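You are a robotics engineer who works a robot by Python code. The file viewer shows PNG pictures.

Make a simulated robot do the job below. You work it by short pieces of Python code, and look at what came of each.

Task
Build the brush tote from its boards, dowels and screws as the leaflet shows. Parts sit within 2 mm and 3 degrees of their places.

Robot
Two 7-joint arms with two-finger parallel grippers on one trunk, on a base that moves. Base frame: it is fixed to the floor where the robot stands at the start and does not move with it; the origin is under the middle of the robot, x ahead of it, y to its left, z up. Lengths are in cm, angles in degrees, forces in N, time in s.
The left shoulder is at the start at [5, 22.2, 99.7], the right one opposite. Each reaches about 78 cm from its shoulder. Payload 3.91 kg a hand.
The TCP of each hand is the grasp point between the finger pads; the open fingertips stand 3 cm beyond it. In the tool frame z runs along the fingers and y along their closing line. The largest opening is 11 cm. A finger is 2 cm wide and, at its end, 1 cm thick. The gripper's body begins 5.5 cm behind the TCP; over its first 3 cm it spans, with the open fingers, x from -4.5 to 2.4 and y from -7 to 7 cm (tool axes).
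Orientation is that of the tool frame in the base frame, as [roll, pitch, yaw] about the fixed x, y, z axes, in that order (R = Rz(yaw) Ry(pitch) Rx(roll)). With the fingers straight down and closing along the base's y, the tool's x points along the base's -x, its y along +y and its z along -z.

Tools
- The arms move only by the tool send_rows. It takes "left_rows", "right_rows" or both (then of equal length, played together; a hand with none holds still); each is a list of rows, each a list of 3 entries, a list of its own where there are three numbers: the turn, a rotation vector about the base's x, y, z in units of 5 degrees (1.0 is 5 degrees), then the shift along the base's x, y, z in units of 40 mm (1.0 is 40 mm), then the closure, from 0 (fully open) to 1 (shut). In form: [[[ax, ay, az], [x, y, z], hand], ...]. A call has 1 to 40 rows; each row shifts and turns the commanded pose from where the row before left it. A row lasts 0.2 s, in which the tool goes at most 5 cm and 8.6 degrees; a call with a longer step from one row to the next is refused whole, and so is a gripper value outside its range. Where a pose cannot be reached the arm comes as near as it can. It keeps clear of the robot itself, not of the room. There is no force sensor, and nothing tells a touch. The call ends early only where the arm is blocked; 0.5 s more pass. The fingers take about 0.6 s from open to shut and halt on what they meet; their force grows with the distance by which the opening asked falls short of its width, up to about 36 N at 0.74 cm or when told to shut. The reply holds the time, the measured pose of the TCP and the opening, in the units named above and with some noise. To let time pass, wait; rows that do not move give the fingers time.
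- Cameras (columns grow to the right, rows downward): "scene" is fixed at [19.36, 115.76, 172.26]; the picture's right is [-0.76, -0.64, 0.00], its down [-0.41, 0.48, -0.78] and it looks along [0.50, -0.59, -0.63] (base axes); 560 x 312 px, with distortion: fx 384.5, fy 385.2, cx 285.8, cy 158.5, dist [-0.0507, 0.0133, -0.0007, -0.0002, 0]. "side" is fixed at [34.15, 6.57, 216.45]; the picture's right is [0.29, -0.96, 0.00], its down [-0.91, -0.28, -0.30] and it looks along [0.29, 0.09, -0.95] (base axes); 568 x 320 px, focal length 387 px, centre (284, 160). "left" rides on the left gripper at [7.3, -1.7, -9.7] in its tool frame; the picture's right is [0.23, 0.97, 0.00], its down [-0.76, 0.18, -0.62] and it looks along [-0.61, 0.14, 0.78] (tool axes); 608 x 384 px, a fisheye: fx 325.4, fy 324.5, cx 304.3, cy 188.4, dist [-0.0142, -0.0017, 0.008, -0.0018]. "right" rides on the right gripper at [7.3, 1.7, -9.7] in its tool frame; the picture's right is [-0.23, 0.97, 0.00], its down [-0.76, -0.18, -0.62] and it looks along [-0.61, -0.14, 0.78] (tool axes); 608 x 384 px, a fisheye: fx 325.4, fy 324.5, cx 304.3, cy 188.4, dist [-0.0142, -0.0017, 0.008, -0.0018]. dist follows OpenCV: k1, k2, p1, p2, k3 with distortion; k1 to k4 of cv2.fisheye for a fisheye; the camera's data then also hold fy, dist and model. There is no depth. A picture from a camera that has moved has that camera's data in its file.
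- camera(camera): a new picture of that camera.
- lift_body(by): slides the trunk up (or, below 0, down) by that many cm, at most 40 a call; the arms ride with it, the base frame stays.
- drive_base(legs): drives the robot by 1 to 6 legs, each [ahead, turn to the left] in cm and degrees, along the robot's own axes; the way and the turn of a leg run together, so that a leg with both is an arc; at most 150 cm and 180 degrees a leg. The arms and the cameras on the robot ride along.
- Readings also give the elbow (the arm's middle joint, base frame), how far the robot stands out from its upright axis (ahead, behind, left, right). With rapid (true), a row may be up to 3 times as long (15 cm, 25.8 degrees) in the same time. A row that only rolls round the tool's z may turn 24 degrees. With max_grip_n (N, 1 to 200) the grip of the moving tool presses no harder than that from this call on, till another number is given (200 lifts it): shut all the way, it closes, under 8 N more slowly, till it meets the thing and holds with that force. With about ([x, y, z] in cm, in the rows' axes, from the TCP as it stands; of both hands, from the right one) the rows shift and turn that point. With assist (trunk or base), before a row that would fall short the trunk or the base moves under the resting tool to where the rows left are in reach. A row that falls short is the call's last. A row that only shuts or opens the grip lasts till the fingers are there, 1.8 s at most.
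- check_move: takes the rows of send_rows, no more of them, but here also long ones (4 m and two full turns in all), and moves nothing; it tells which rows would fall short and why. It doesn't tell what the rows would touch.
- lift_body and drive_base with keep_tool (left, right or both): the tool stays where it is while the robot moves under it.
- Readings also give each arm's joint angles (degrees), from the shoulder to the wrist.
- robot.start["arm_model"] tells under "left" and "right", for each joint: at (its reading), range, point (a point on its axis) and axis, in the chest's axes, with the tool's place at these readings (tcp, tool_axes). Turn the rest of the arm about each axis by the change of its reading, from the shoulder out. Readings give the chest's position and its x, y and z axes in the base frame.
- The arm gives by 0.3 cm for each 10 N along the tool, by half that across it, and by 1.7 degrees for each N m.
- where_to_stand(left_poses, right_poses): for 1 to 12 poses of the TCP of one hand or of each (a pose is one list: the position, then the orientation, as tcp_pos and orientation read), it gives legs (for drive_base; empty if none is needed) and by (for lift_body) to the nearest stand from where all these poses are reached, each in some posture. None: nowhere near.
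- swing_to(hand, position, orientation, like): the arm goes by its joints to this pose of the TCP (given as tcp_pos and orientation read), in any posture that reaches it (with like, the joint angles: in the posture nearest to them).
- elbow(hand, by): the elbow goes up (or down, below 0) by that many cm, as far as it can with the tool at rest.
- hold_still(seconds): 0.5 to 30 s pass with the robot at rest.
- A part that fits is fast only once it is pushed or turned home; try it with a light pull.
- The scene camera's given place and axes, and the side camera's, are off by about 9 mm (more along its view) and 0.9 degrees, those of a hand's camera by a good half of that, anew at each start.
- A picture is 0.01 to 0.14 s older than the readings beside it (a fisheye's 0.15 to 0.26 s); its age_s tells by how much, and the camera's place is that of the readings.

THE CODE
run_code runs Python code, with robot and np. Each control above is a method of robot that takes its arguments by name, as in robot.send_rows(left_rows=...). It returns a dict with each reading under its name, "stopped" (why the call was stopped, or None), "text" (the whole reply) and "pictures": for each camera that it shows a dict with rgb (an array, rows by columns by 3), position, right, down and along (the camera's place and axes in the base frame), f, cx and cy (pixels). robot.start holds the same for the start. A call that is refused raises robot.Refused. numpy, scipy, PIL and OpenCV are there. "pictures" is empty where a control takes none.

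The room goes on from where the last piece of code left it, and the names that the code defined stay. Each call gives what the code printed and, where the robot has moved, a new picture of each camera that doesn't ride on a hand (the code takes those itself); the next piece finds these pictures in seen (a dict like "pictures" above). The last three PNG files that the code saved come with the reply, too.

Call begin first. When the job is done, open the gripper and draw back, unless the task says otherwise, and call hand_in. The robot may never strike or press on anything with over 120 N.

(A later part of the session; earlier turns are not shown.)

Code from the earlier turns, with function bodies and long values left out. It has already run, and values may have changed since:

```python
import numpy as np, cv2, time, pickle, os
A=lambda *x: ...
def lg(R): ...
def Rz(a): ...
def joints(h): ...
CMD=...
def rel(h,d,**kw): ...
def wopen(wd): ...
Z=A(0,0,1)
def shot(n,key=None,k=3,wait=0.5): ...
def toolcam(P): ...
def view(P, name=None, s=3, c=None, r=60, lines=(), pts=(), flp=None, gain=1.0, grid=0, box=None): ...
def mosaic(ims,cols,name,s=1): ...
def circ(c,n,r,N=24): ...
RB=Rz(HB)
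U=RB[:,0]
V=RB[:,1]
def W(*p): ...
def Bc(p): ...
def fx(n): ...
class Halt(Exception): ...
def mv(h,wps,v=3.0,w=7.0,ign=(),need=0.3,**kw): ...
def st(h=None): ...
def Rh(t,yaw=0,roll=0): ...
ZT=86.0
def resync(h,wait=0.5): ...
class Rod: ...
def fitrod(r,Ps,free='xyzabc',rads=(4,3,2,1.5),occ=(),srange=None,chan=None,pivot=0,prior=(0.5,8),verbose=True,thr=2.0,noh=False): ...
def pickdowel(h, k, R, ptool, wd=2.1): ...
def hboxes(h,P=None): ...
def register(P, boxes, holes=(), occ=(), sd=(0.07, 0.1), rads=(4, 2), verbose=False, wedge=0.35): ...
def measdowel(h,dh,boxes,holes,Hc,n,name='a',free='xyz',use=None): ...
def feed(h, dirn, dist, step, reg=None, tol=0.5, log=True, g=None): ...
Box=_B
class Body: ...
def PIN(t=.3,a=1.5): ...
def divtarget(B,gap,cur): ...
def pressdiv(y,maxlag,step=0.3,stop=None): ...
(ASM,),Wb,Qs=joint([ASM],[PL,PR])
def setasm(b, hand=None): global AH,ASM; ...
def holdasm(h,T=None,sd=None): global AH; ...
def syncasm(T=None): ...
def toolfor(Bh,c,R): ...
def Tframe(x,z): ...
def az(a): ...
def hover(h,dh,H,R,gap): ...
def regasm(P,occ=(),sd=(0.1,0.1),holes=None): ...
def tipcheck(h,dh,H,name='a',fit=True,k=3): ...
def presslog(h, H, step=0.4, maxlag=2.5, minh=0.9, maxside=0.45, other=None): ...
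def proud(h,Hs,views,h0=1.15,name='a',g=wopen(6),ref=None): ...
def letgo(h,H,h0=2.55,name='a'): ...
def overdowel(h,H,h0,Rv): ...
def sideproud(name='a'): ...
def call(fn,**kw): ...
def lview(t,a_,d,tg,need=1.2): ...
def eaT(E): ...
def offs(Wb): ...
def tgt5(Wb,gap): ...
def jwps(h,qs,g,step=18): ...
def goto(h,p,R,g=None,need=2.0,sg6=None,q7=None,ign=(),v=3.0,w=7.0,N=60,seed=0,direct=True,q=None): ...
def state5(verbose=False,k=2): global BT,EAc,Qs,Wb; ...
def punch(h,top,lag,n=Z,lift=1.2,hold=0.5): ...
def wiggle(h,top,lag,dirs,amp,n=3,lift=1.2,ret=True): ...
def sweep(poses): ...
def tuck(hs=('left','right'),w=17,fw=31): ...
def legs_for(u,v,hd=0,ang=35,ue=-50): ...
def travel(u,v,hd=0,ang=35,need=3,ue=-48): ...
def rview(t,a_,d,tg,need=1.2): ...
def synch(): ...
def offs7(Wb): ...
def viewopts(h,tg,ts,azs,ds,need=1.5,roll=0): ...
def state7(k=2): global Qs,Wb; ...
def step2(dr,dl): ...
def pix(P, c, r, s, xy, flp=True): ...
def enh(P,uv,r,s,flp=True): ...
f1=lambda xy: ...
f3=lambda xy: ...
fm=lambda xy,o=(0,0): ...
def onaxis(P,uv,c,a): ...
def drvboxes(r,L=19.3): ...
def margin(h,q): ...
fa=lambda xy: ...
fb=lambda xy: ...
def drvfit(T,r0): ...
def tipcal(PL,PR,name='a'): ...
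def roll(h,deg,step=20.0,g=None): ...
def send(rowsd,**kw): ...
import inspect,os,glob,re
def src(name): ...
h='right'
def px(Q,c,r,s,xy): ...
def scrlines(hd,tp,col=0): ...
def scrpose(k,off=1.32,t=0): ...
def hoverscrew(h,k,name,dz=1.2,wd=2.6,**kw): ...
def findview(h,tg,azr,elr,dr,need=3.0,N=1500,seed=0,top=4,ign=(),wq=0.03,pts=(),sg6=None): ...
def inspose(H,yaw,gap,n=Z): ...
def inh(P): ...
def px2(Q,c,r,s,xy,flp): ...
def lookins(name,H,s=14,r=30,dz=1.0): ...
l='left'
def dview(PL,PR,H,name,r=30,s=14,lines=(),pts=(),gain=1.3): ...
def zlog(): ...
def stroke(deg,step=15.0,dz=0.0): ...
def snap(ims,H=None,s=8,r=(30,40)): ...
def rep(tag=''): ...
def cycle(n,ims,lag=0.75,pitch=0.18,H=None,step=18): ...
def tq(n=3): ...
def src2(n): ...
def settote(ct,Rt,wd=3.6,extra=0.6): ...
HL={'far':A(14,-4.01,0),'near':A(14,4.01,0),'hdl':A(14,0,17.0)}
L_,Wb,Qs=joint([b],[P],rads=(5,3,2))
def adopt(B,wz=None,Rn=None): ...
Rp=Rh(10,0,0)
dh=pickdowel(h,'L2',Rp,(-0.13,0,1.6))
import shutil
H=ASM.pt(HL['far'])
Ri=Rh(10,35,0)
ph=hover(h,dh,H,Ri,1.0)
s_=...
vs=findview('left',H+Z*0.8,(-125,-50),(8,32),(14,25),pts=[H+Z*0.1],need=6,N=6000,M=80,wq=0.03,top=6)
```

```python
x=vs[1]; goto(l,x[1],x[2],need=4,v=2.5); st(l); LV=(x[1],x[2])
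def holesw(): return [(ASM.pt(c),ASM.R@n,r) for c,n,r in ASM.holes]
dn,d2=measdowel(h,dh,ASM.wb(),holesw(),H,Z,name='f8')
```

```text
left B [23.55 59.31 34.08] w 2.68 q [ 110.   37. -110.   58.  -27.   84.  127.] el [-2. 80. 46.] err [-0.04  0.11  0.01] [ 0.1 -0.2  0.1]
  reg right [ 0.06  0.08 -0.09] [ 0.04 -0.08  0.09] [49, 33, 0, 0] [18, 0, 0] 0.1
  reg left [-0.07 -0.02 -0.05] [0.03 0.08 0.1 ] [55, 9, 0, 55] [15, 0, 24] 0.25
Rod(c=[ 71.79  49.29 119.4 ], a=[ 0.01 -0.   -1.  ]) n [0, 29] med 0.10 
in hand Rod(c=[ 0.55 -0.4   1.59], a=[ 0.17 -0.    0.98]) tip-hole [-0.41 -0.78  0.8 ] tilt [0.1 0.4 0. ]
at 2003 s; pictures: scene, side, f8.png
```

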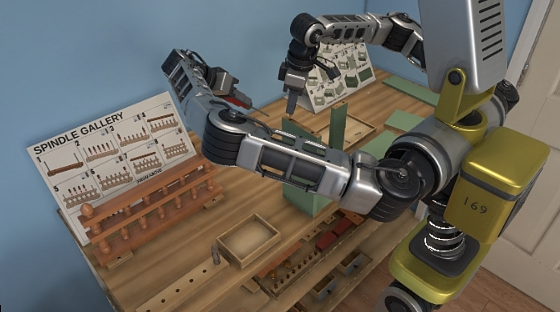

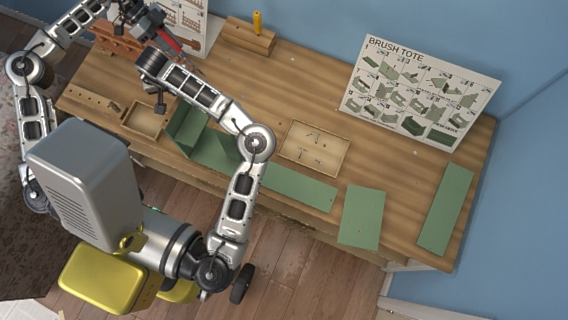

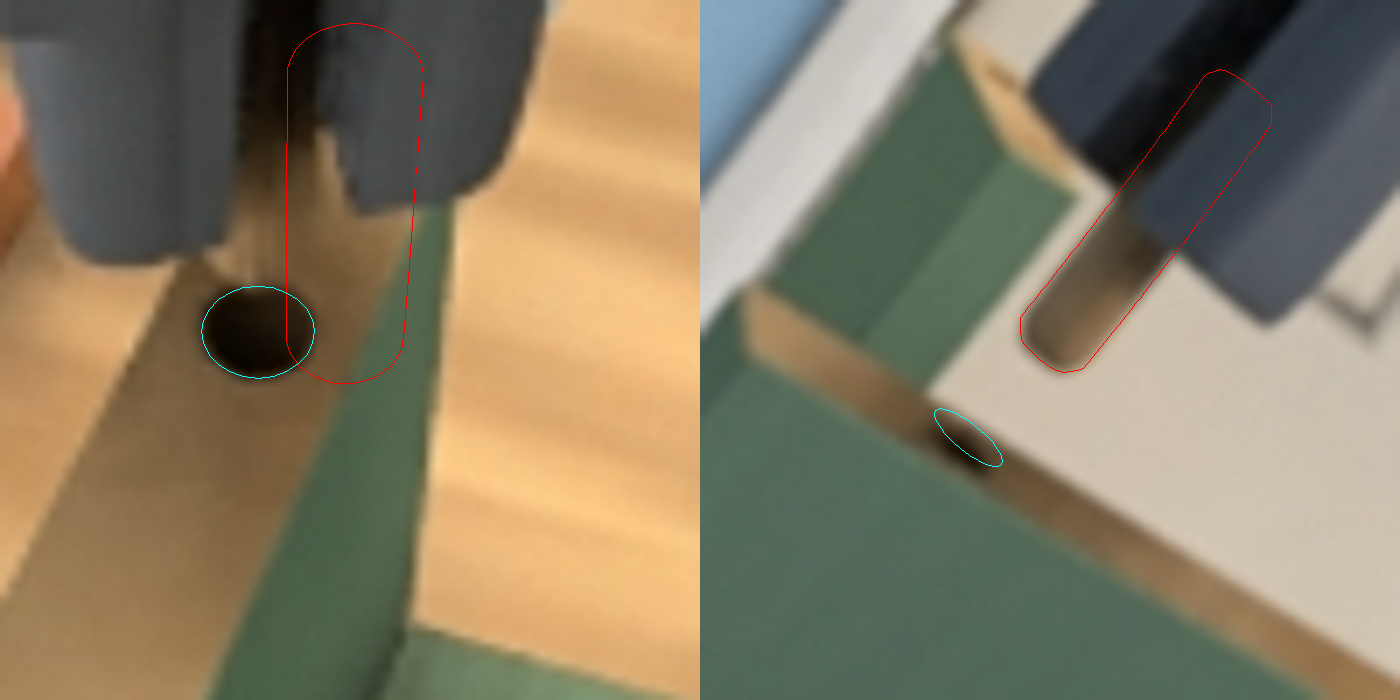

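```python
def dcheck(dh,H,name,s=9,r=40):
    Pa=shot(h); Pb=shot(l,wait=0); dw=dh.tf(*Pa['tool']); dbox=Box(dw.at(1.5),dw.basis(),(0.95,0.95,3.1))
    Qa=register(Pa,ASM.wb(),[x for x in holesw() if np.linalg.norm(x[0]-H)>1],occ=hboxes(l,Pb)+[dbox],verbose=True); Qb=register(Pb,ASM.wb(),[],occ=hboxes(h,Pa)+[dbox],verbose=True)
    dw=dh.tf(*Qa['tool']); e=dw.at(3)-H; print('tip-hole',(e@RB).round(2),'tilt',(np.cross(dw.a,-Z)*57.3@RB).round(1))
    mosaic([view(P,None,s,c=dw.at(3),r=r,lines=[dw.line(P),(circ(H,Z,.405),1)],flp=P['down'][2]>0,gain=1.4) for P in(Qa,Qb)],2,name); return e,Qa,Qb
e,Qa,Qb=dcheck(dh,H,'f9')
```

```text
reg right [ 0.05  0.03 -0.04] [ 0.14 -0.06  0.1 ] [49, 33, 0, 0] [0, 0] 0.1
  reg left [-0.05  0.03  0.07] [-0.14  0.11 -0.  ] [58, 9, 0, 46] [] 0.08
tip-hole [-0.01 -0.04  0.99] tilt [-0.   0.4  0. ]
at 2004 s; pictures: scene, side, f9.png
```

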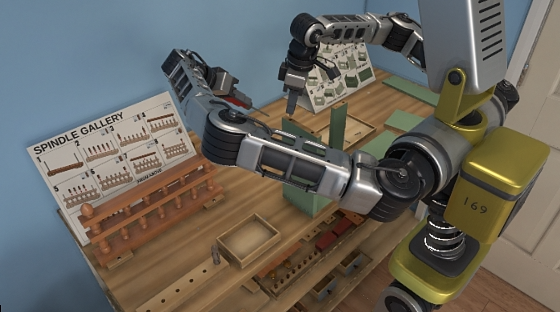

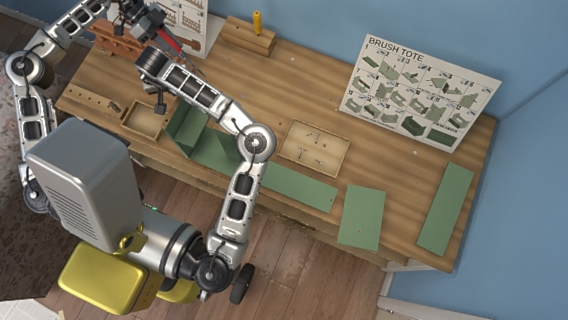

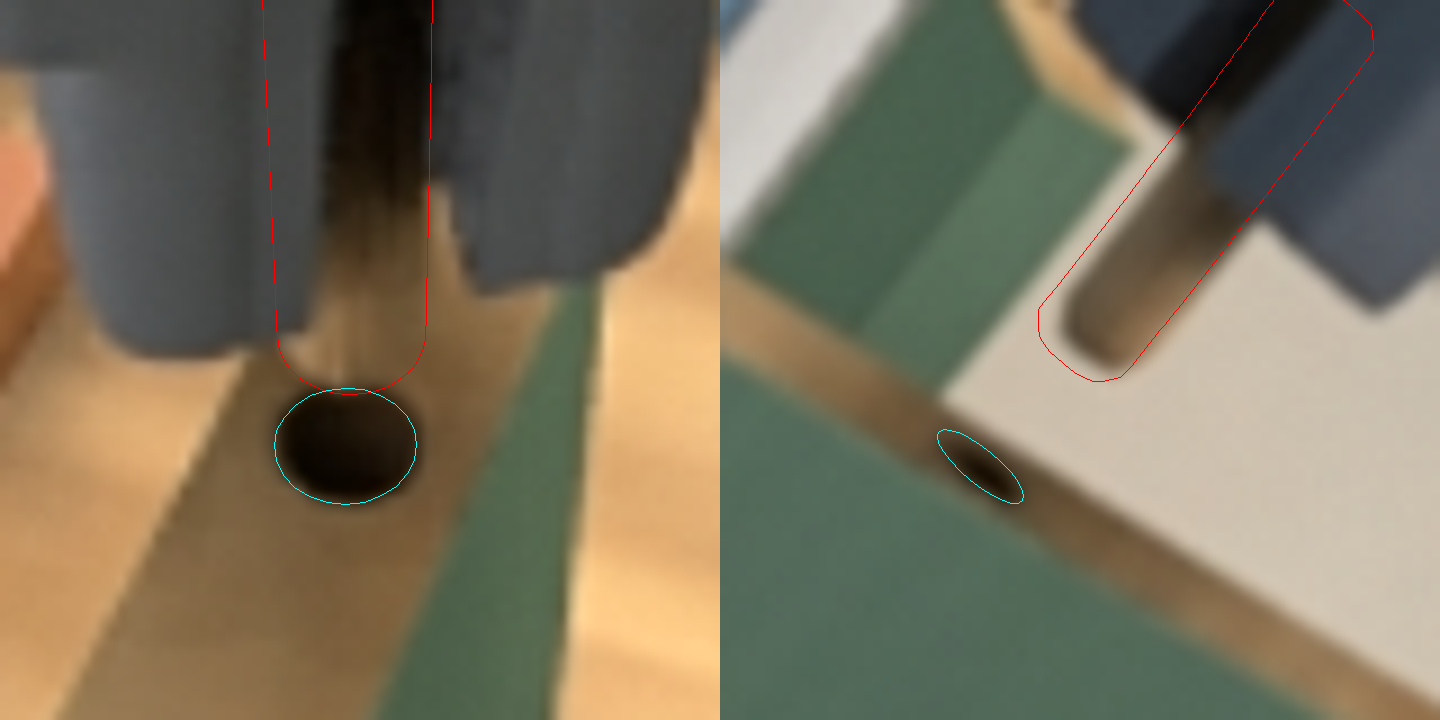

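```python
dh=Rod(dh.c+A(0.05,0.02,-0.11),dh.a,dh.prof)
dw=dh.tf(*Qa['tool']); e=dw.at(3)-H; rel(h,-e+Z*0.2,v=0.5)
e,Qa,Qb=dcheck(dh,H,'g1',s=12,r=30)
```

```text
reg right [ 0.07  0.05 -0.01] [ 0.11 -0.06  0.06] [43, 35, 0, 0] [0, 0] 0.09
  reg left [-0.05  0.03  0.06] [-0.12  0.1  -0.02] [54, 9, 0, 30] [] 0.08
tip-hole [0.08 0.09 0.08] tilt [-0.   0.4  0. ]
at 2005 s; pictures: scene, side, g1.png
```

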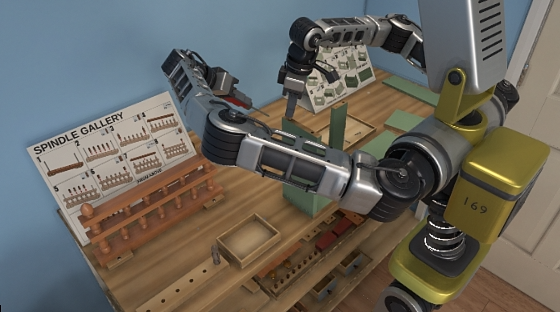

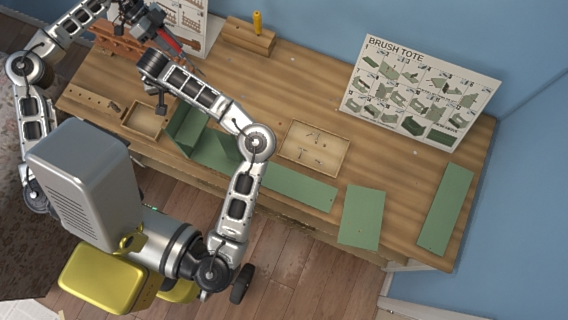

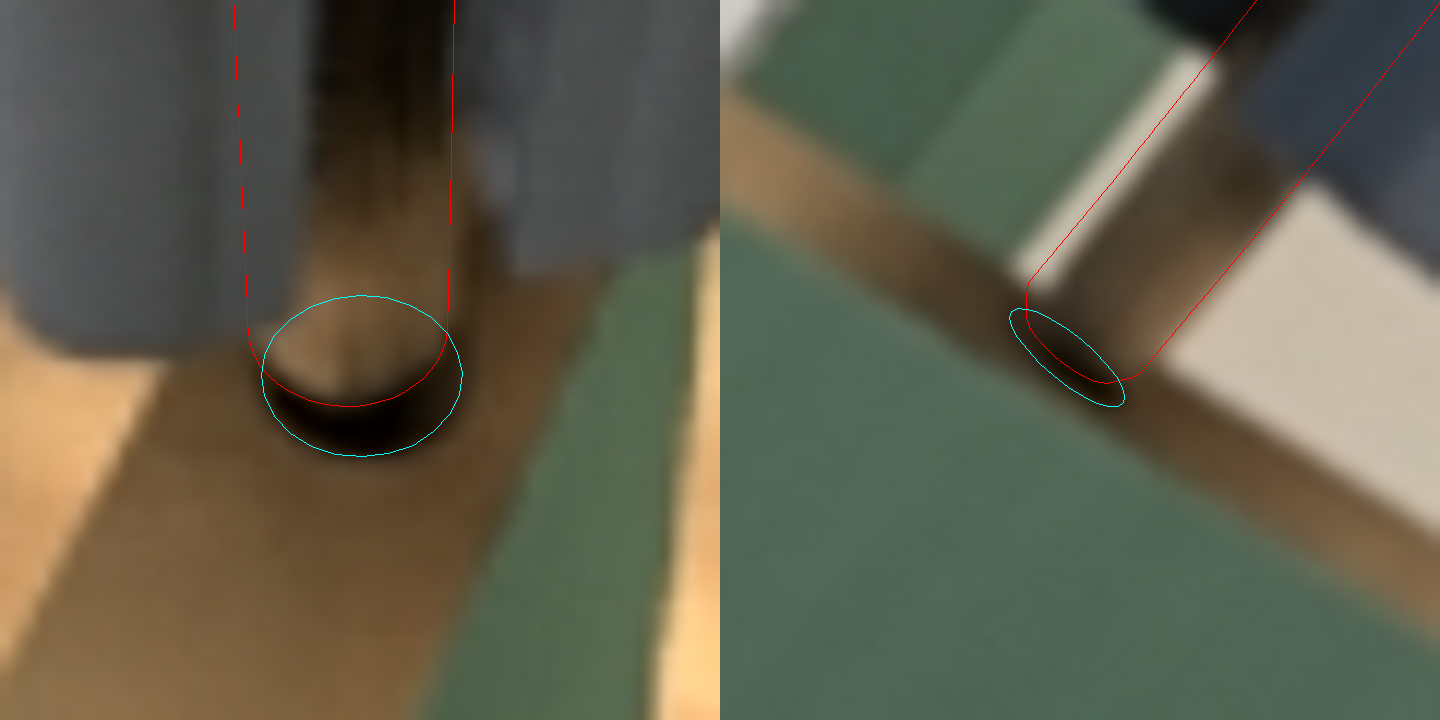

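```python
rel(h,-U*0.03-V*0.11,v=0.5)
out=feed(h,-Z,1.05,0.15,tol=0.22)
e,Qa,Qb=dcheck(dh,H,'g2',s=12,r=30)
```

```text
cmd 0.15 true 0.20 lag -0.05 side [-0.03 -0.03  0.  ] turn [-0.  0. -0.]
   cmd 0.30 true 0.27 lag 0.03 side [ 0.05 -0.03  0.  ] turn [-0.1 -0.   0. ]
   cmd 0.45 true 0.41 lag 0.04 side [0.08 0.06 0.  ] turn [-0. -0. -0.]
   cmd 0.60 true 0.44 lag 0.16 side [0.07 0.06 0.  ] turn [-0. -0. -0.]
   cmd 0.75 true 0.56 lag 0.19 side [0.13 0.05 0.  ] turn [ 0.  -0.1 -0. ]
   cmd 0.90 true 0.61 lag 0.29 side [0.13 0.05 0.  ] turn [ 0.  -0.1 -0. ]
  reg right [ 0.07  0.04 -0.01] [ 0.11 -0.05  0.07] [42, 35, 0, 0] [0, 0] 0.1
  reg left [-0.02  0.03  0.05] [-0.15  0.08 -0.02] [51, 9, 0, 28] [] 0.08
tip-hole [ 0.12  0.03 -0.39] tilt [-0.2  0.6  0. ]
at 2012 s; pictures: scene, side, g2.png
```

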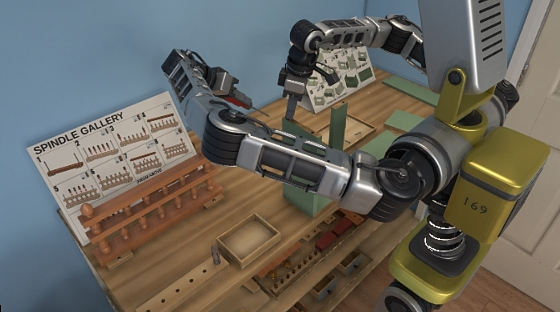

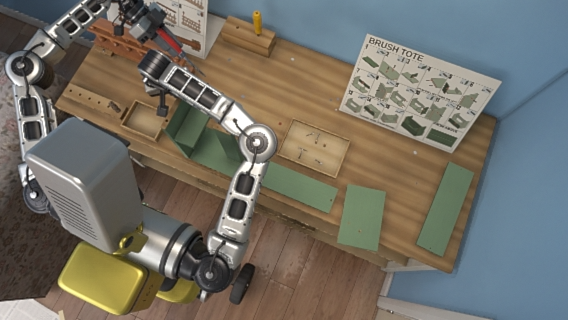

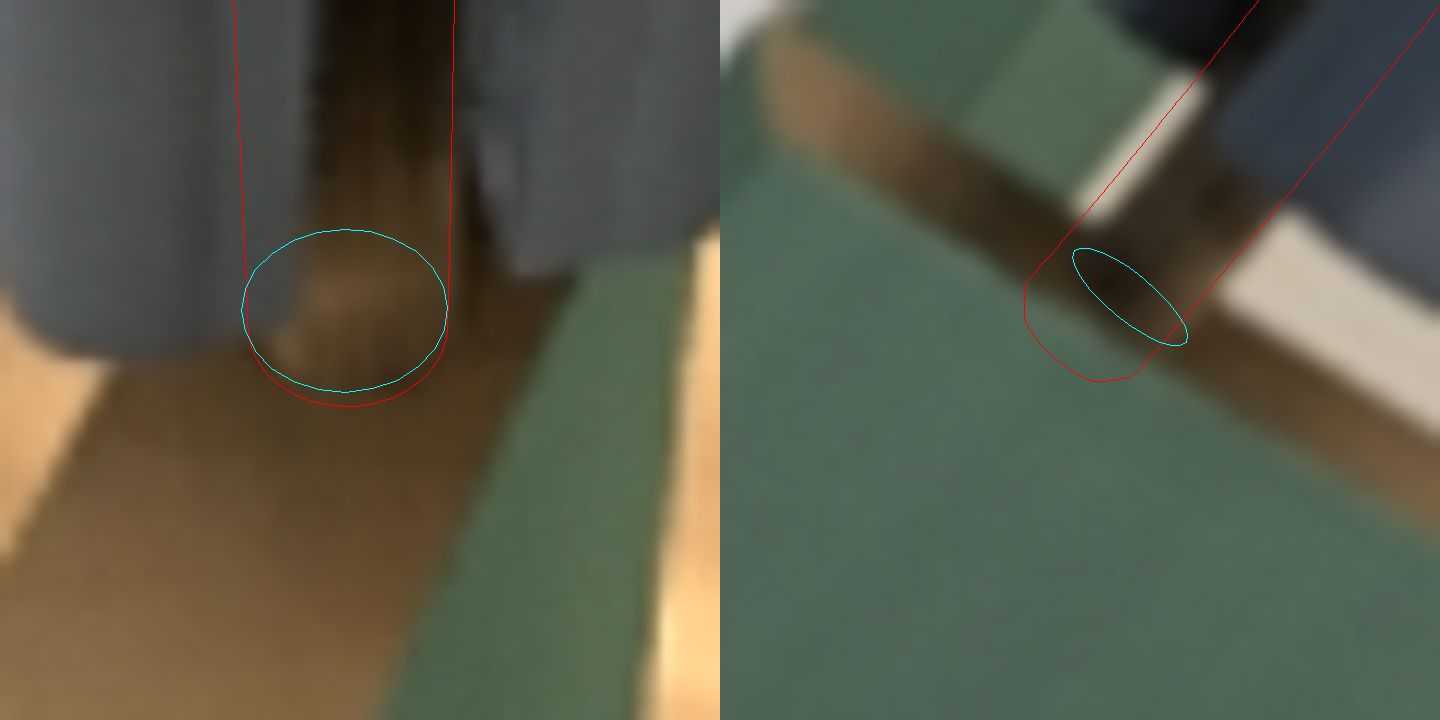

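```python
h0=letgo(h,H,2.6,name='g3')
Rv=Rh(0,35,0); overdowel(h,H,h0,Rv)
log=presslog(h,H,step=0.4,maxlag=2.5,minh=0.7)
PL=shot(l); Q=register(PL,ASM.wb(),[],occ=hboxes(h)+[Box(H+Z*0.5,np.eye(3),(1,1,1.4))],verbose=True)
view(Q,'g4',s=14,c=H+Z*0.5,r=30,flp=Q['down'][2]>0,gain=1.4,lines=[circ(H,Z,.4),circ(H+Z*0.9,Z,.28)])
```

```text
reg right [ 0.15  0.04 -0.02] [ 0.1  -0.07  0.08] [56, 31, 0, 0] [0, 0, 0] 0.1
Rod(c=[ 72.35  49.99 118.08], a=[-0.02  0.01 -1.  ]) n [35] med 0.13 
top [ 0.06 -0.02  2.48]
right B [11.69 51.44 35.38] w 0.01 q [ 108.   -7.  -83.   64.  -76.  102. -142.] el [ 2. 25. 48.] err [ 0.03 -0.04 -0.05] [-0.2 -0.2  0. ]
  reg right [ 0.08  0.02 -0.08] [0.18 0.05 0.05] [40, 42, 11, 0] [0, 0, 0] 0.08
[ 0.11 -0.03  5.69]
   tip 2.55 lag 0.13 side [-0.02 -0.11] turn [ 0.1 -0.  -0. ]
   tip 2.50 lag 0.49 side [ 0.05 -0.15] turn [ 0.2 -0.1  0.1]
   tip 2.25 lag 0.63 side [ 0.   -0.13] turn [ 0.2 -0.1  0. ]
   tip 2.00 lag 0.78 side [-0.05 -0.08] turn [ 0.3 -0.3 -0. ]
   tip 1.92 lag 1.11 side [-0.03 -0.07] turn [ 0.4 -0.4  0. ]
   tip 1.66 lag 1.24 side [-0.07 -0.13] turn [ 0.4 -0.6  0. ]
   tip 1.52 lag 1.50 side [-0.07 -0.15] turn [ 0.5 -0.6  0. ]
   tip 1.35 lag 1.73 side [-0.04 -0.03] turn [ 0.7 -0.8 -0.1]
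   tip 1.23 lag 2.01 side [-0.05 -0.16] turn [ 0.8 -0.9 -0. ]
   tip 0.97 lag 2.15 side [-0.08 -0.19] turn [ 0.7 -1.  -0.1]
   tip 0.89 lag 2.48 side [-0.04 -0.09] turn [ 0.8 -0.9 -0.1]
  reg left [ 0.02  0.05 -0.04] [-0.13  0.03 -0.14] [51, 8, 0, 41] [] 0.07
at 2033 s; pictures: scene, side, g3.png, g4.png
```

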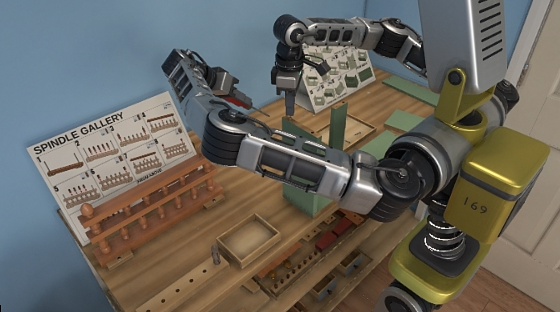

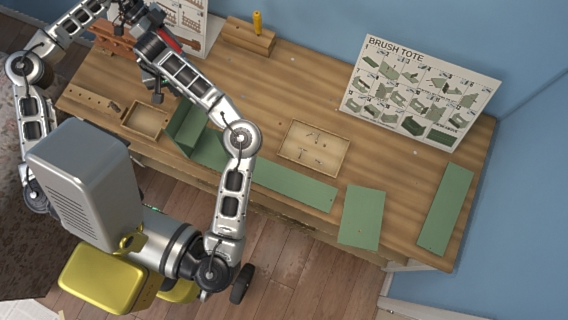

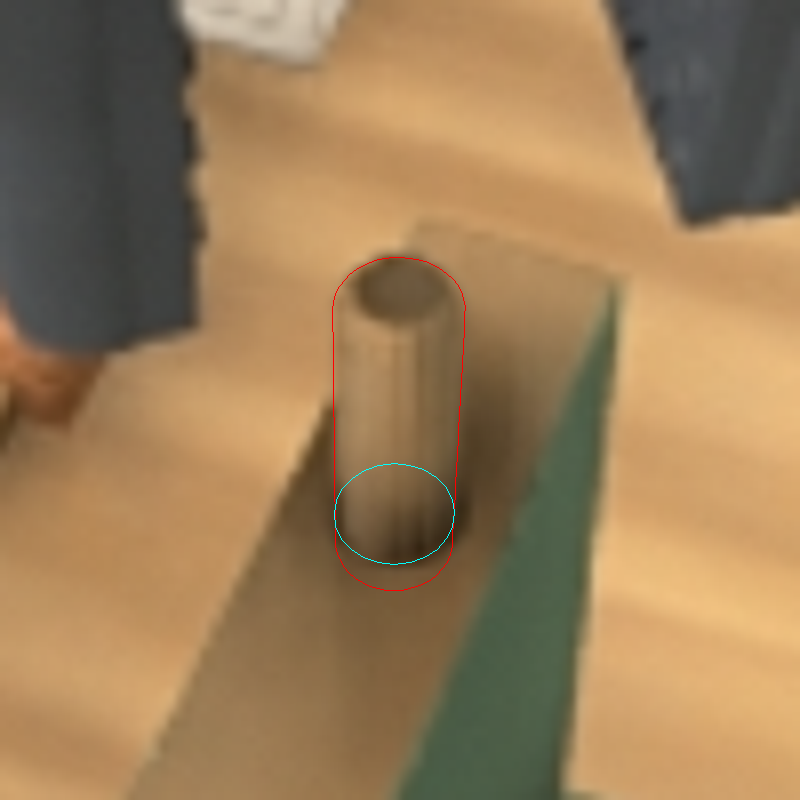

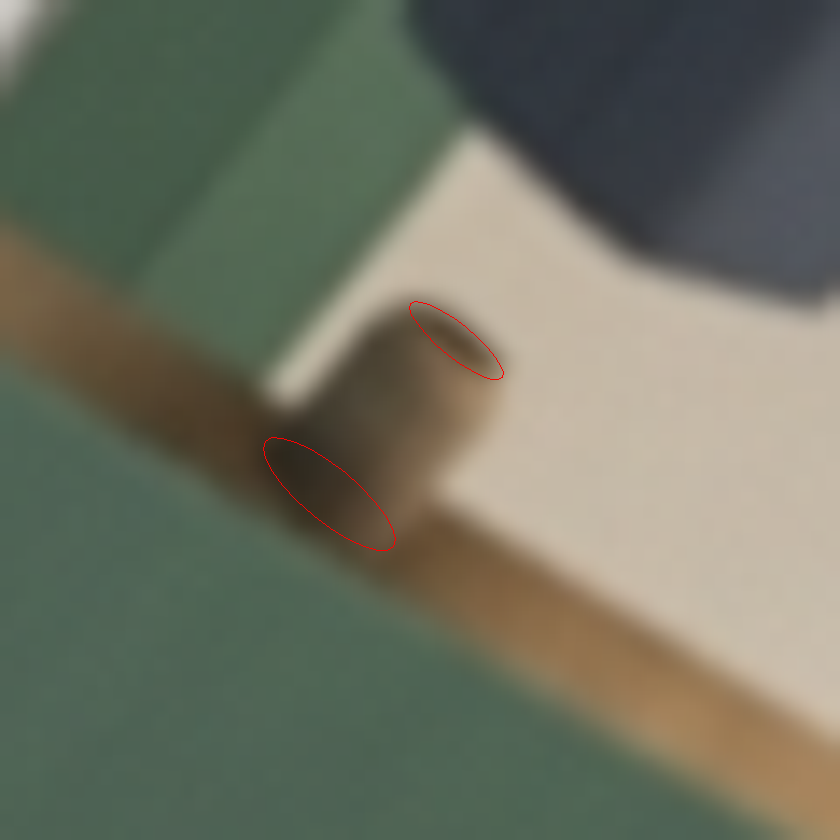

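```python
def fetchdowel(k,H,yaw,name):
    mv(h,[(CMD[h][0]+Z*4,CMD[h][1],None),(W(14,22,38),Rp,wopen(3)),(W(22,16,14),Rp,None)],need=1.0)
    dh=pickdowel(h,k,Rp,(-0.13,0,1.6)); shutil.copy('a.png',name+'a.png'); os.remove('a.png')
    T=toolcam(shot(h,wait=0)); d2=fitrod(dh,[T],'xy',rads=(2.5,1.5),thr=1.5,pivot=3,prior=(0.1,3),srange=(2.2,3),verbose=False); print('in hand shift',d2.c-dh.c)
    if np.linalg.norm(d2.c-dh.c)<0.15: dh=Rod(A(d2.c[0],0,d2.c[2]),dh.a,dh.prof)
    dh=Rod(dh.c+A(0.05,0.0,-0.11),dh.a,dh.prof)
    Ri=Rh(10,yaw,0); ph=hover(h,dh,H,Ri,1.0)
    mv(h,[(W(20,18,30),Rp,None),(W(14,28,39),Rh(10,15,0),None),(ph+Z*3,Ri,None),(ph,Ri,None,1.0)],need=1.5)
    e,Qa,Qb=dcheck(dh,H,name); rel(h,-e+Z*0.3,v=0.5)
    e,Qa,Qb=dcheck(dh,H,name,s=12,r=30); return dh,e
H=ASM.pt(HL['near']); dh,e=fetchdowel('M3',H,35,'g5')
```

```text
seen off [0.07 0.04 0.  ]
w 0.63
in hand shift [-0.11 -0.03  0.  ]
  reg right [0.04 0.01 0.03] [ 0.18 -0.1   0.04] [72, 75, 16, 153] [0, 28] 0.09
  reg left [ 0.02  0.05 -0.04] [-0.13  0.03 -0.15] [55, 9, 0, 55] [] 0.06
tip-hole [0.01 0.05 1.1 ] tilt [-0.5 -0.3  0. ]
  reg right [-0.01  0.07  0.05] [ 0.13 -0.09  0.06] [70, 77, 16, 153] [0, 10] 0.08
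  reg left [ 0.01  0.05 -0.04] [-0.12  0.03 -0.14] [55, 9, 0, 54] [] 0.06
tip-hole [ 0.09 -0.04  0.24] tilt [-0.5 -0.3  0. ]
at 2055 s; pictures: scene, side, g5a.png, g5.png
```

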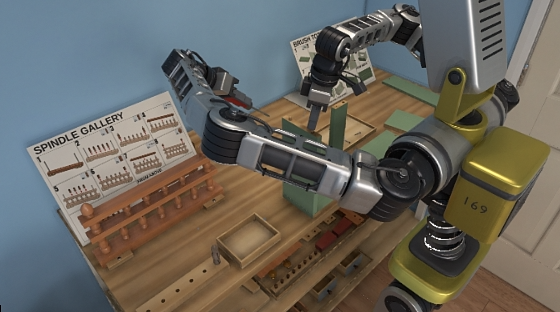

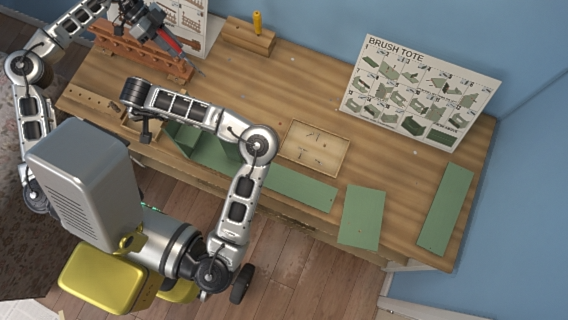

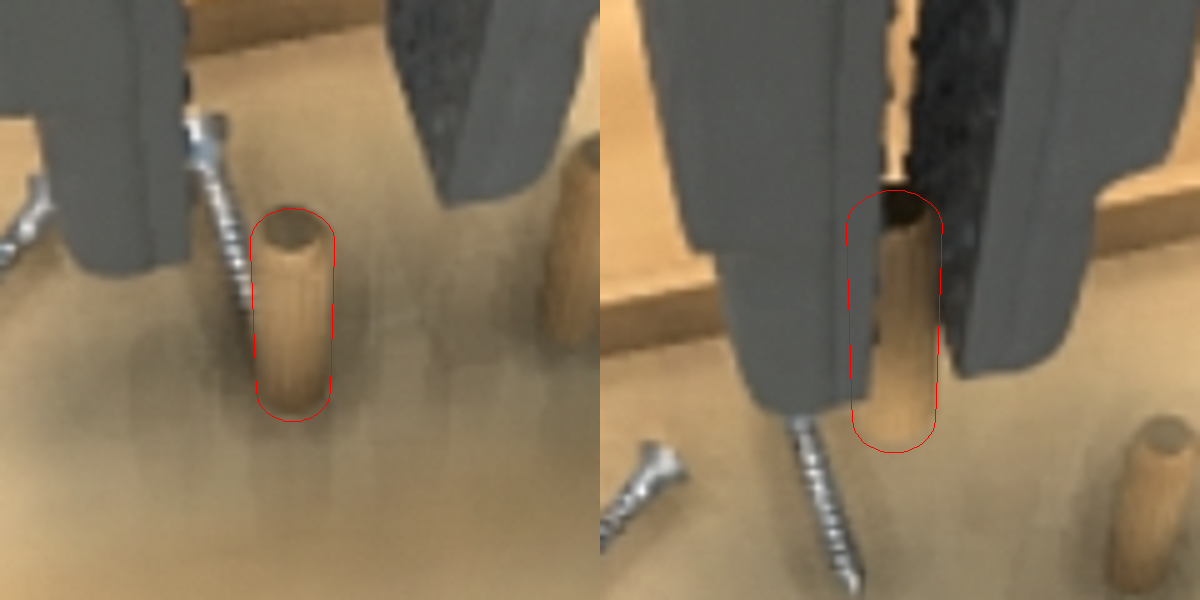

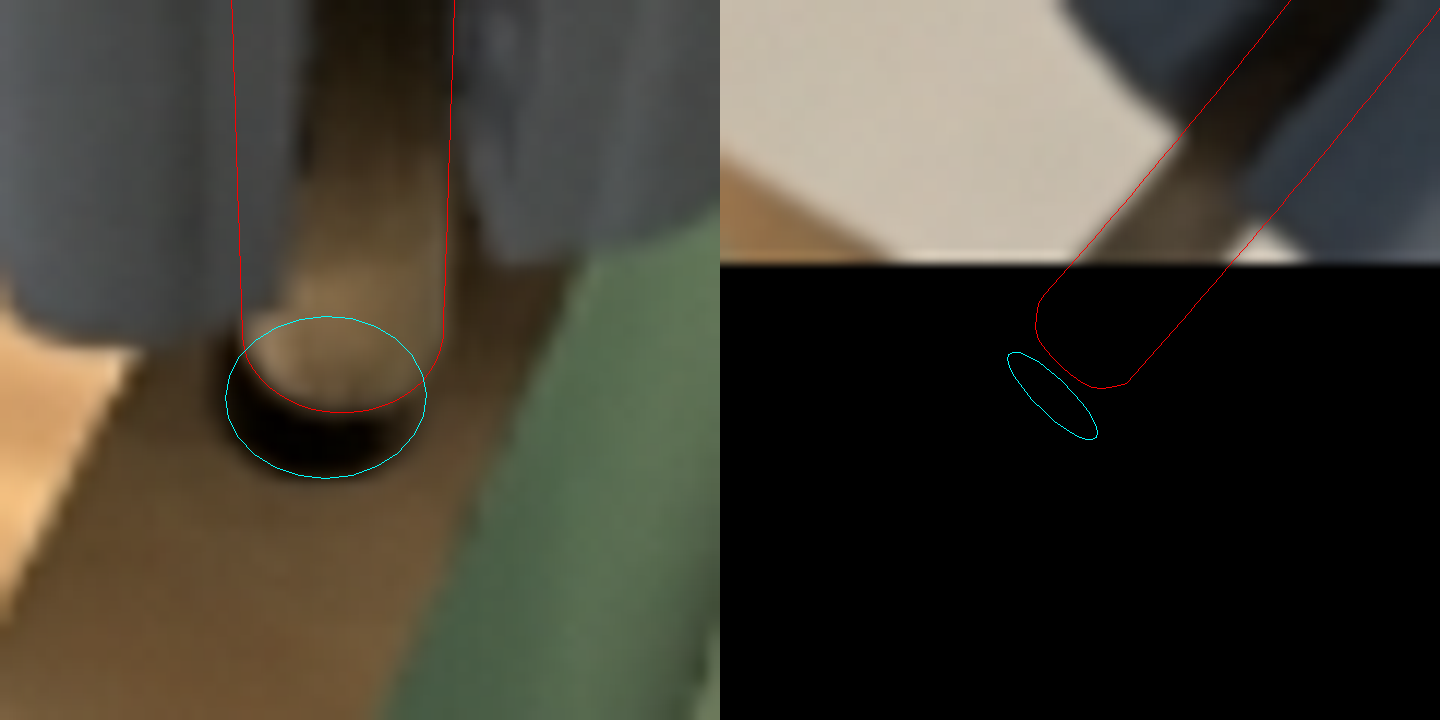

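```python
def setdowel(dh,H,e,yaw,name):
    rel(h,np.r_[-e[:2],0],v=0.5)
    out=feed(h,-Z,1.2,0.15,tol=0.22)
    e,Qa,Qb=dcheck(dh,H,name,s=12,r=30)
    if e[2]>-0.25: raise Halt('not in')
    h0=letgo(h,H,2.55,name=name+'b'); overdowel(h,H,h0,Rh(0,yaw,0))
    return presslog(h,H,step=0.4,maxlag=2.6,minh=0.7)
log=setdowel(dh,H,e,35,'g6')
```

```text
cmd 0.15 true 0.23 lag -0.08 side [0.   0.02 0.  ] turn [-0.  0. -0.]
   cmd 0.30 true 0.34 lag -0.04 side [-0.06 -0.03  0.  ] turn [-0.  0. -0.]
   cmd 0.45 true 0.33 lag 0.12 side [-0.04 -0.04  0.  ] turn [ 0.  -0.1 -0. ]
   cmd 0.60 true 0.48 lag 0.12 side [-0.1  -0.01  0.  ] turn [-0.1 -0.  -0. ]
   cmd 0.75 true 0.65 lag 0.10 side [0.03 0.14 0.  ] turn [ 0.1 -0.1 -0. ]
   cmd 0.90 true 0.71 lag 0.19 side [-0.09  0.01  0.  ] turn [ 0. -0.  0.]
   cmd 1.05 true 0.82 lag 0.23 side [-0.19 -0.02  0.  ] turn [-0.  0. -0.]
  reg right [0.16 0.04 0.  ] [ 0.13 -0.12 -0.11] [69, 83, 16, 158] [0, 0] 0.07
  reg left [ 0.11  0.03 -0.03] [-0.12 -0.01 -0.14] [47, 9, 0, 50] [] 0.06
tip-hole [-0.03  0.06 -0.71] tilt [-0.4 -0.4  0. ]
  reg right [ 0.14 -0.03  0.14] [ 0.2  -0.16 -0.26] [69, 66, 17, 147] [0, 0, 28] 0.1
Rod(c=[ 64.28  50.9  118.04], a=[ 0.02  0.01 -1.  ]) n [35] med 0.11 
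top [-0.05 -0.02  2.44]
right B [ 3.67 51.52 35.31] w 0.0 q [ 112.   -3.  -83.   83.  -69.   98. -126.] el [ 1. 23. 50.] err [ 0.03 -0.03 -0.08] [-0.  -0.1 -0.3]
  reg right [0.15 0.1  0.05] [ 0.09 -0.16 -0.31] [150, 83, 20, 246] [0, 0, 28] 0.08
[0.16 0.04 5.83]
   tip 2.52 lag 0.17 side [-0.01 -0.03] turn [ 0.1 -0.1  0. ]
   tip 2.37 lag 0.42 side [-0.22 -0.08] turn [0.1 0.  0. ]
   tip 2.19 lag 0.64 side [-0.18  0.1 ] turn [ 0.2 -0.1  0.1]
   tip 2.04 lag 0.89 side [-0.09  0.01] turn [ 0.3 -0.3 -0.1]
   tip 1.87 lag 1.12 side [-0.01 -0.04] turn [ 0.5 -0.4 -0.1]
   tip 1.65 lag 1.30 side [-0.28 -0.09] turn [ 0.5 -0.3  0.1]
   tip 1.41 lag 1.46 side [-0.15 -0.12] turn [ 0.6 -0.2  0.1]
   tip 1.21 lag 1.66 side [-0.1  0.1] turn [ 0.8 -0.3  0.1]
   tip 1.10 lag 1.94 side [-0.17  0.01] turn [ 0.8 -0.5 -0.1]
   tip 0.82 lag 2.07 side [-0.4   0.24] turn [ 0.9 -0.6  0.2]
at 2084 s; pictures: scene, side, g6.png, g6b.png
```

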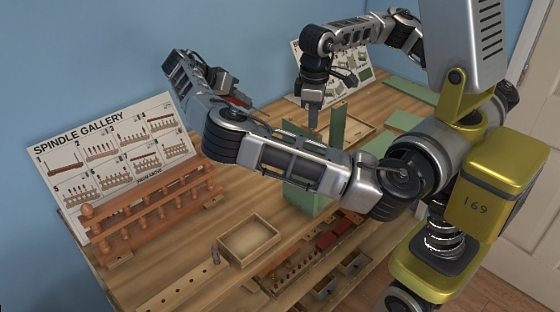

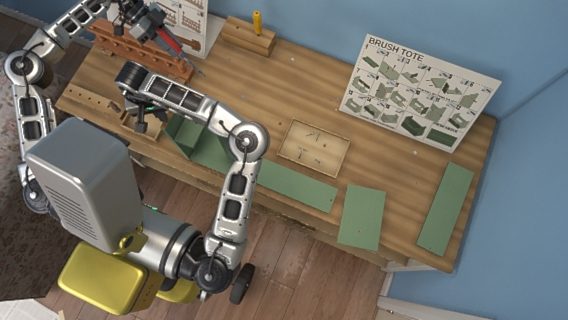

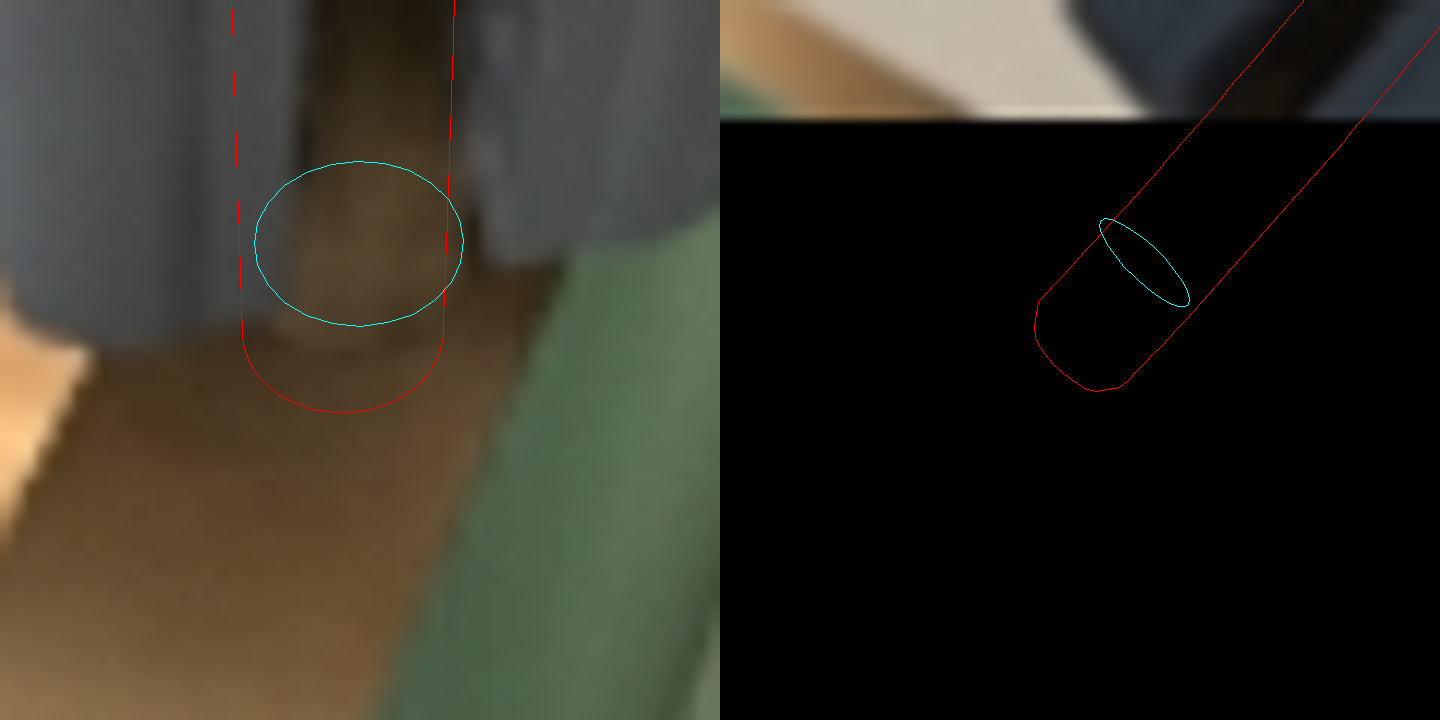

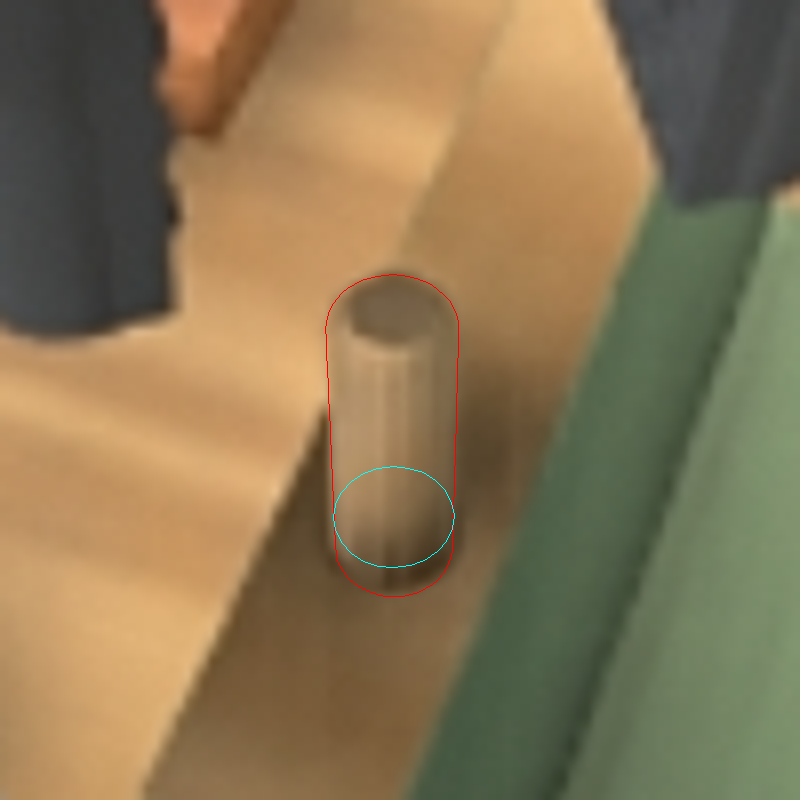

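```python
rel(h,Z*2,v=1)
Hs=[ASM.pt(HL['far']),ASM.pt(HL['near'])]
B=proud(h,Hs,[(20,50,-4,8),(20,10,-4,8)],h0=0.9,name='g7',g=wopen(10)); print(Bc(B.c),lg(B.R@Tframe(Z,-V).T))
```

```text
body 0 d [-0.09 -0.01 -0.11 -0.21  0.11  0.3 ] sd [0.04 0.02 0.04 0.07 0.07 0.06] n [137, 288]
  pics [array([ 0.02, -0.01, -0.05,  0.  , -0.01,  0.03]), array([-0.02,  0.07,  0.05,  0.1 ,  0.01, -0.08])] score 123
  proud 0.96
  proud 0.85
[ 7.56 51.49 15.49] [-0.21  0.11 -0.21]
at 2089 s; pictures: scene, side, g7.png
```

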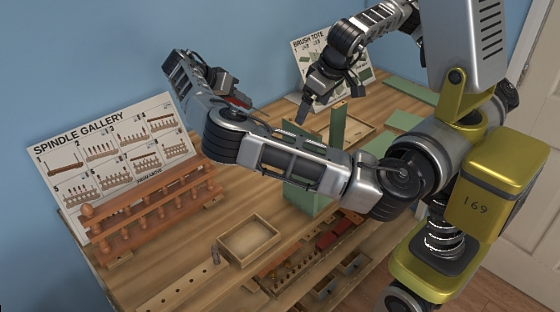

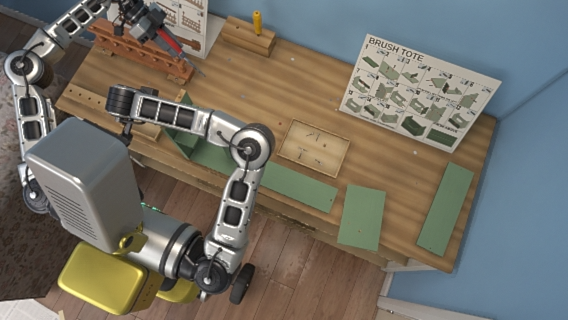

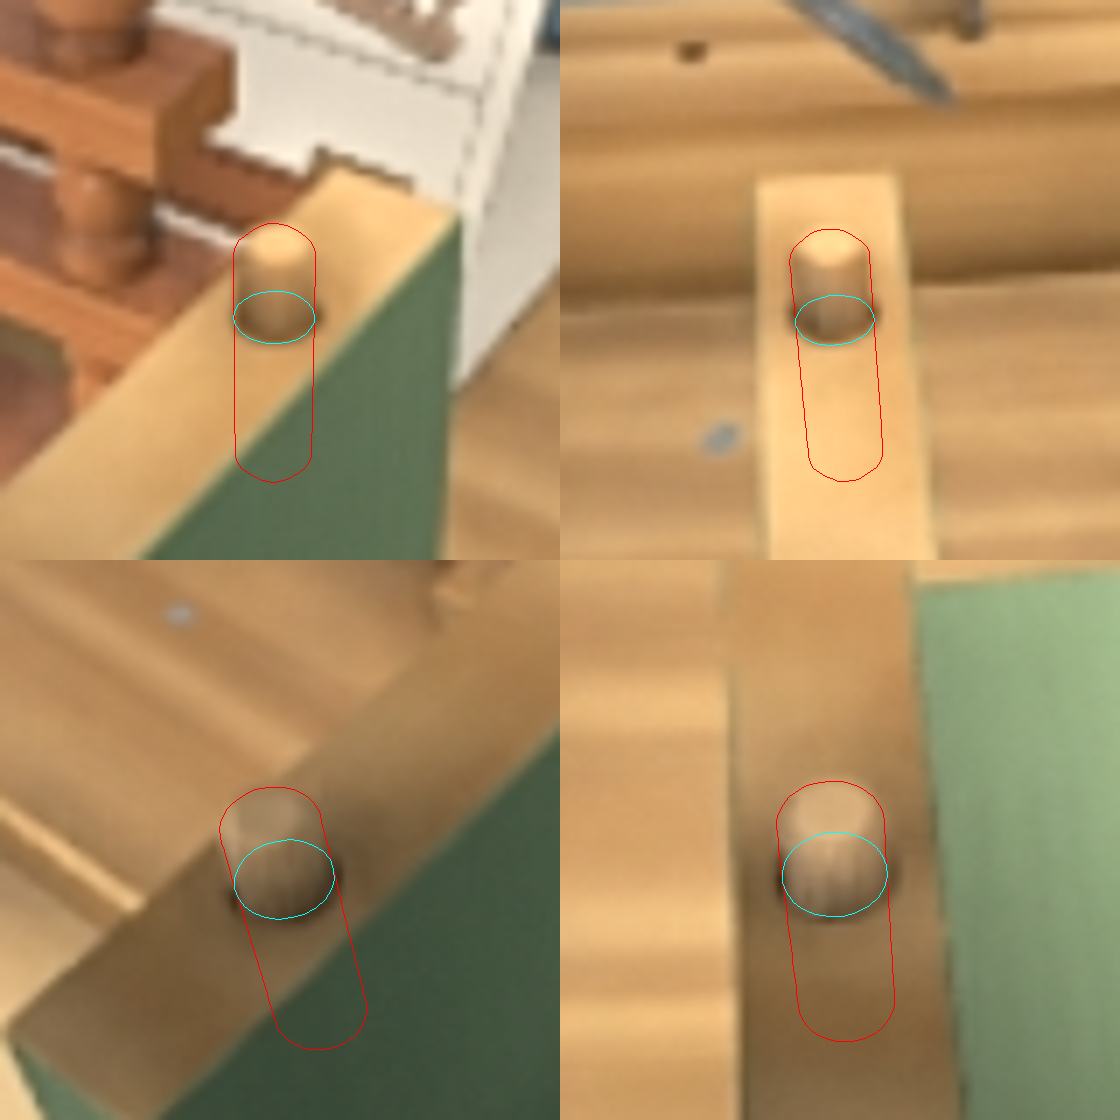

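```python
adopt(B,15.6,Tframe(Z,-V))
for k in('near','far'):
    H=ASM.pt(HL[k]); overdowel(h,H,0.9,Rh(0,35,0)); rel(h,-Z*0.9,v=0.5); 
    print(k); log=presslog(h,H,step=0.5,maxlag=2.1,minh=0.55,stall=False,maxside=0.6); rel(h,Z*1.5,v=1)
```

```text
right B [ 3.64 51.5  33.96] w 0.0 q [ 110.   -3.  -83.   85.  -70.   98. -124.] el [ 2. 23. 48.] err [ 0.09 -0.01  0.11] [-0.2  0.2 -0.4]
  reg right [ 0.05  0.1  -0.04] [ 0.03 -0.16 -0.13] [151, 86, 22, 245] [0, 0, 28] 0.09
[0.04 0.03 4.34]
near
   tip 0.94 lag 0.47 side [-0.09 -0.1 ] turn [ 0.2 -0.1 -0.1]
   tip 0.91 lag 0.94 side [-0.16 -0.08] turn [ 0.3 -0.2 -0.1]
   tip 0.95 lag 1.49 side [-0.2  -0.12] turn [ 0.5 -0.4 -0.1]
   tip 0.89 lag 1.93 side [-0.29 -0.1 ] turn [ 0.8 -0.6 -0.2]
right B [11.63 51.57 33.87] w 0.0 q [ 108.   -7.  -86.   66.  -74.  100. -141.] el [ 2. 25. 48.] err [0.06 0.1  0.02] [-0.1 -0.1  0.1]
  reg right [0.15 0.04 0.02] [ 0.13  0.1  -0.06] [38, 42, 12, 0] [0, 0, 0] 0.1
[0.16 0.04 4.21]
far
   tip 0.87 lag 0.45 side [0.04 0.02] turn [ 0.2 -0.3 -0.1]
   tip 0.89 lag 0.96 side [-0.01  0.02] turn [ 0.4 -0.4  0. ]
   tip 0.96 lag 1.53 side [-0.06  0.01] turn [ 0.6 -0.7 -0.1]
   tip 0.89 lag 1.96 side [-0.06  0.17] turn [ 0.7 -1.  -0.1]
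at 2116 s; pictures: scene, side
```

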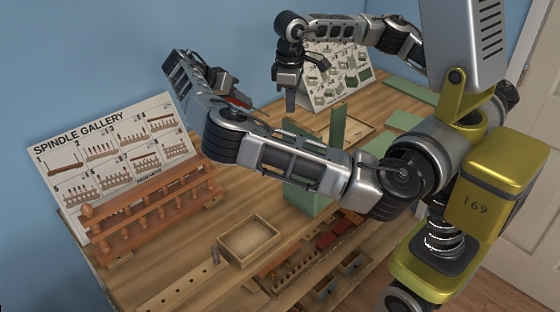

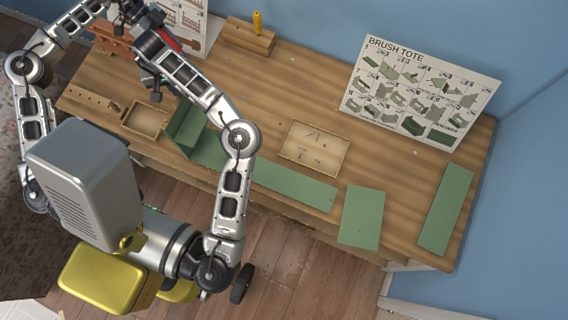

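```python
for k in('far','near'):
    H=ASM.pt(HL[k]); mv(h,[(H+Z*6.5,Rh(0,35,0),None)]); resync(h)
    d=punch(h,H+Z*0.95,2.6); print(k,'gave',round(d,2),punch.side)
H=ASM.pt(HL['hdl']); dh,e=fetchdowel('R3',H,20,'g8')
```

```text
far gave 0.03 [ 0.02 -0.13]
near gave -0.0 [-0.05 -0.09]
seen off [0.13 0.12 0.  ]
w 0.62
in hand shift [-0.09 -0.05  0.  ]
  reg right [ 0.03 -0.06 -0.01] [ 0.22 -0.06 -0.4 ] [126, 100, 30, 104] [26, 24] 0.11
  reg left [0.05 0.03 0.02] [-0.12  0.05 -0.17] [47, 9, 0, 79] [] 0.07
tip-hole [-0.06 -0.02  1.09] tilt [-0.   0.3  0. ]
  reg right [-0.1  -0.12 -0.08] [ 0.06 -0.01 -0.37] [118, 101, 30, 106] [25, 21] 0.13
  reg left [0.05 0.03 0.02] [-0.11  0.06 -0.16] [48, 10, 0, 78] [] 0.07
tip-hole [ 0.05 -0.02  0.23] tilt [0.1 0.2 0. ]
at 2148 s; pictures: scene, side, g8a.png, g8.png
```

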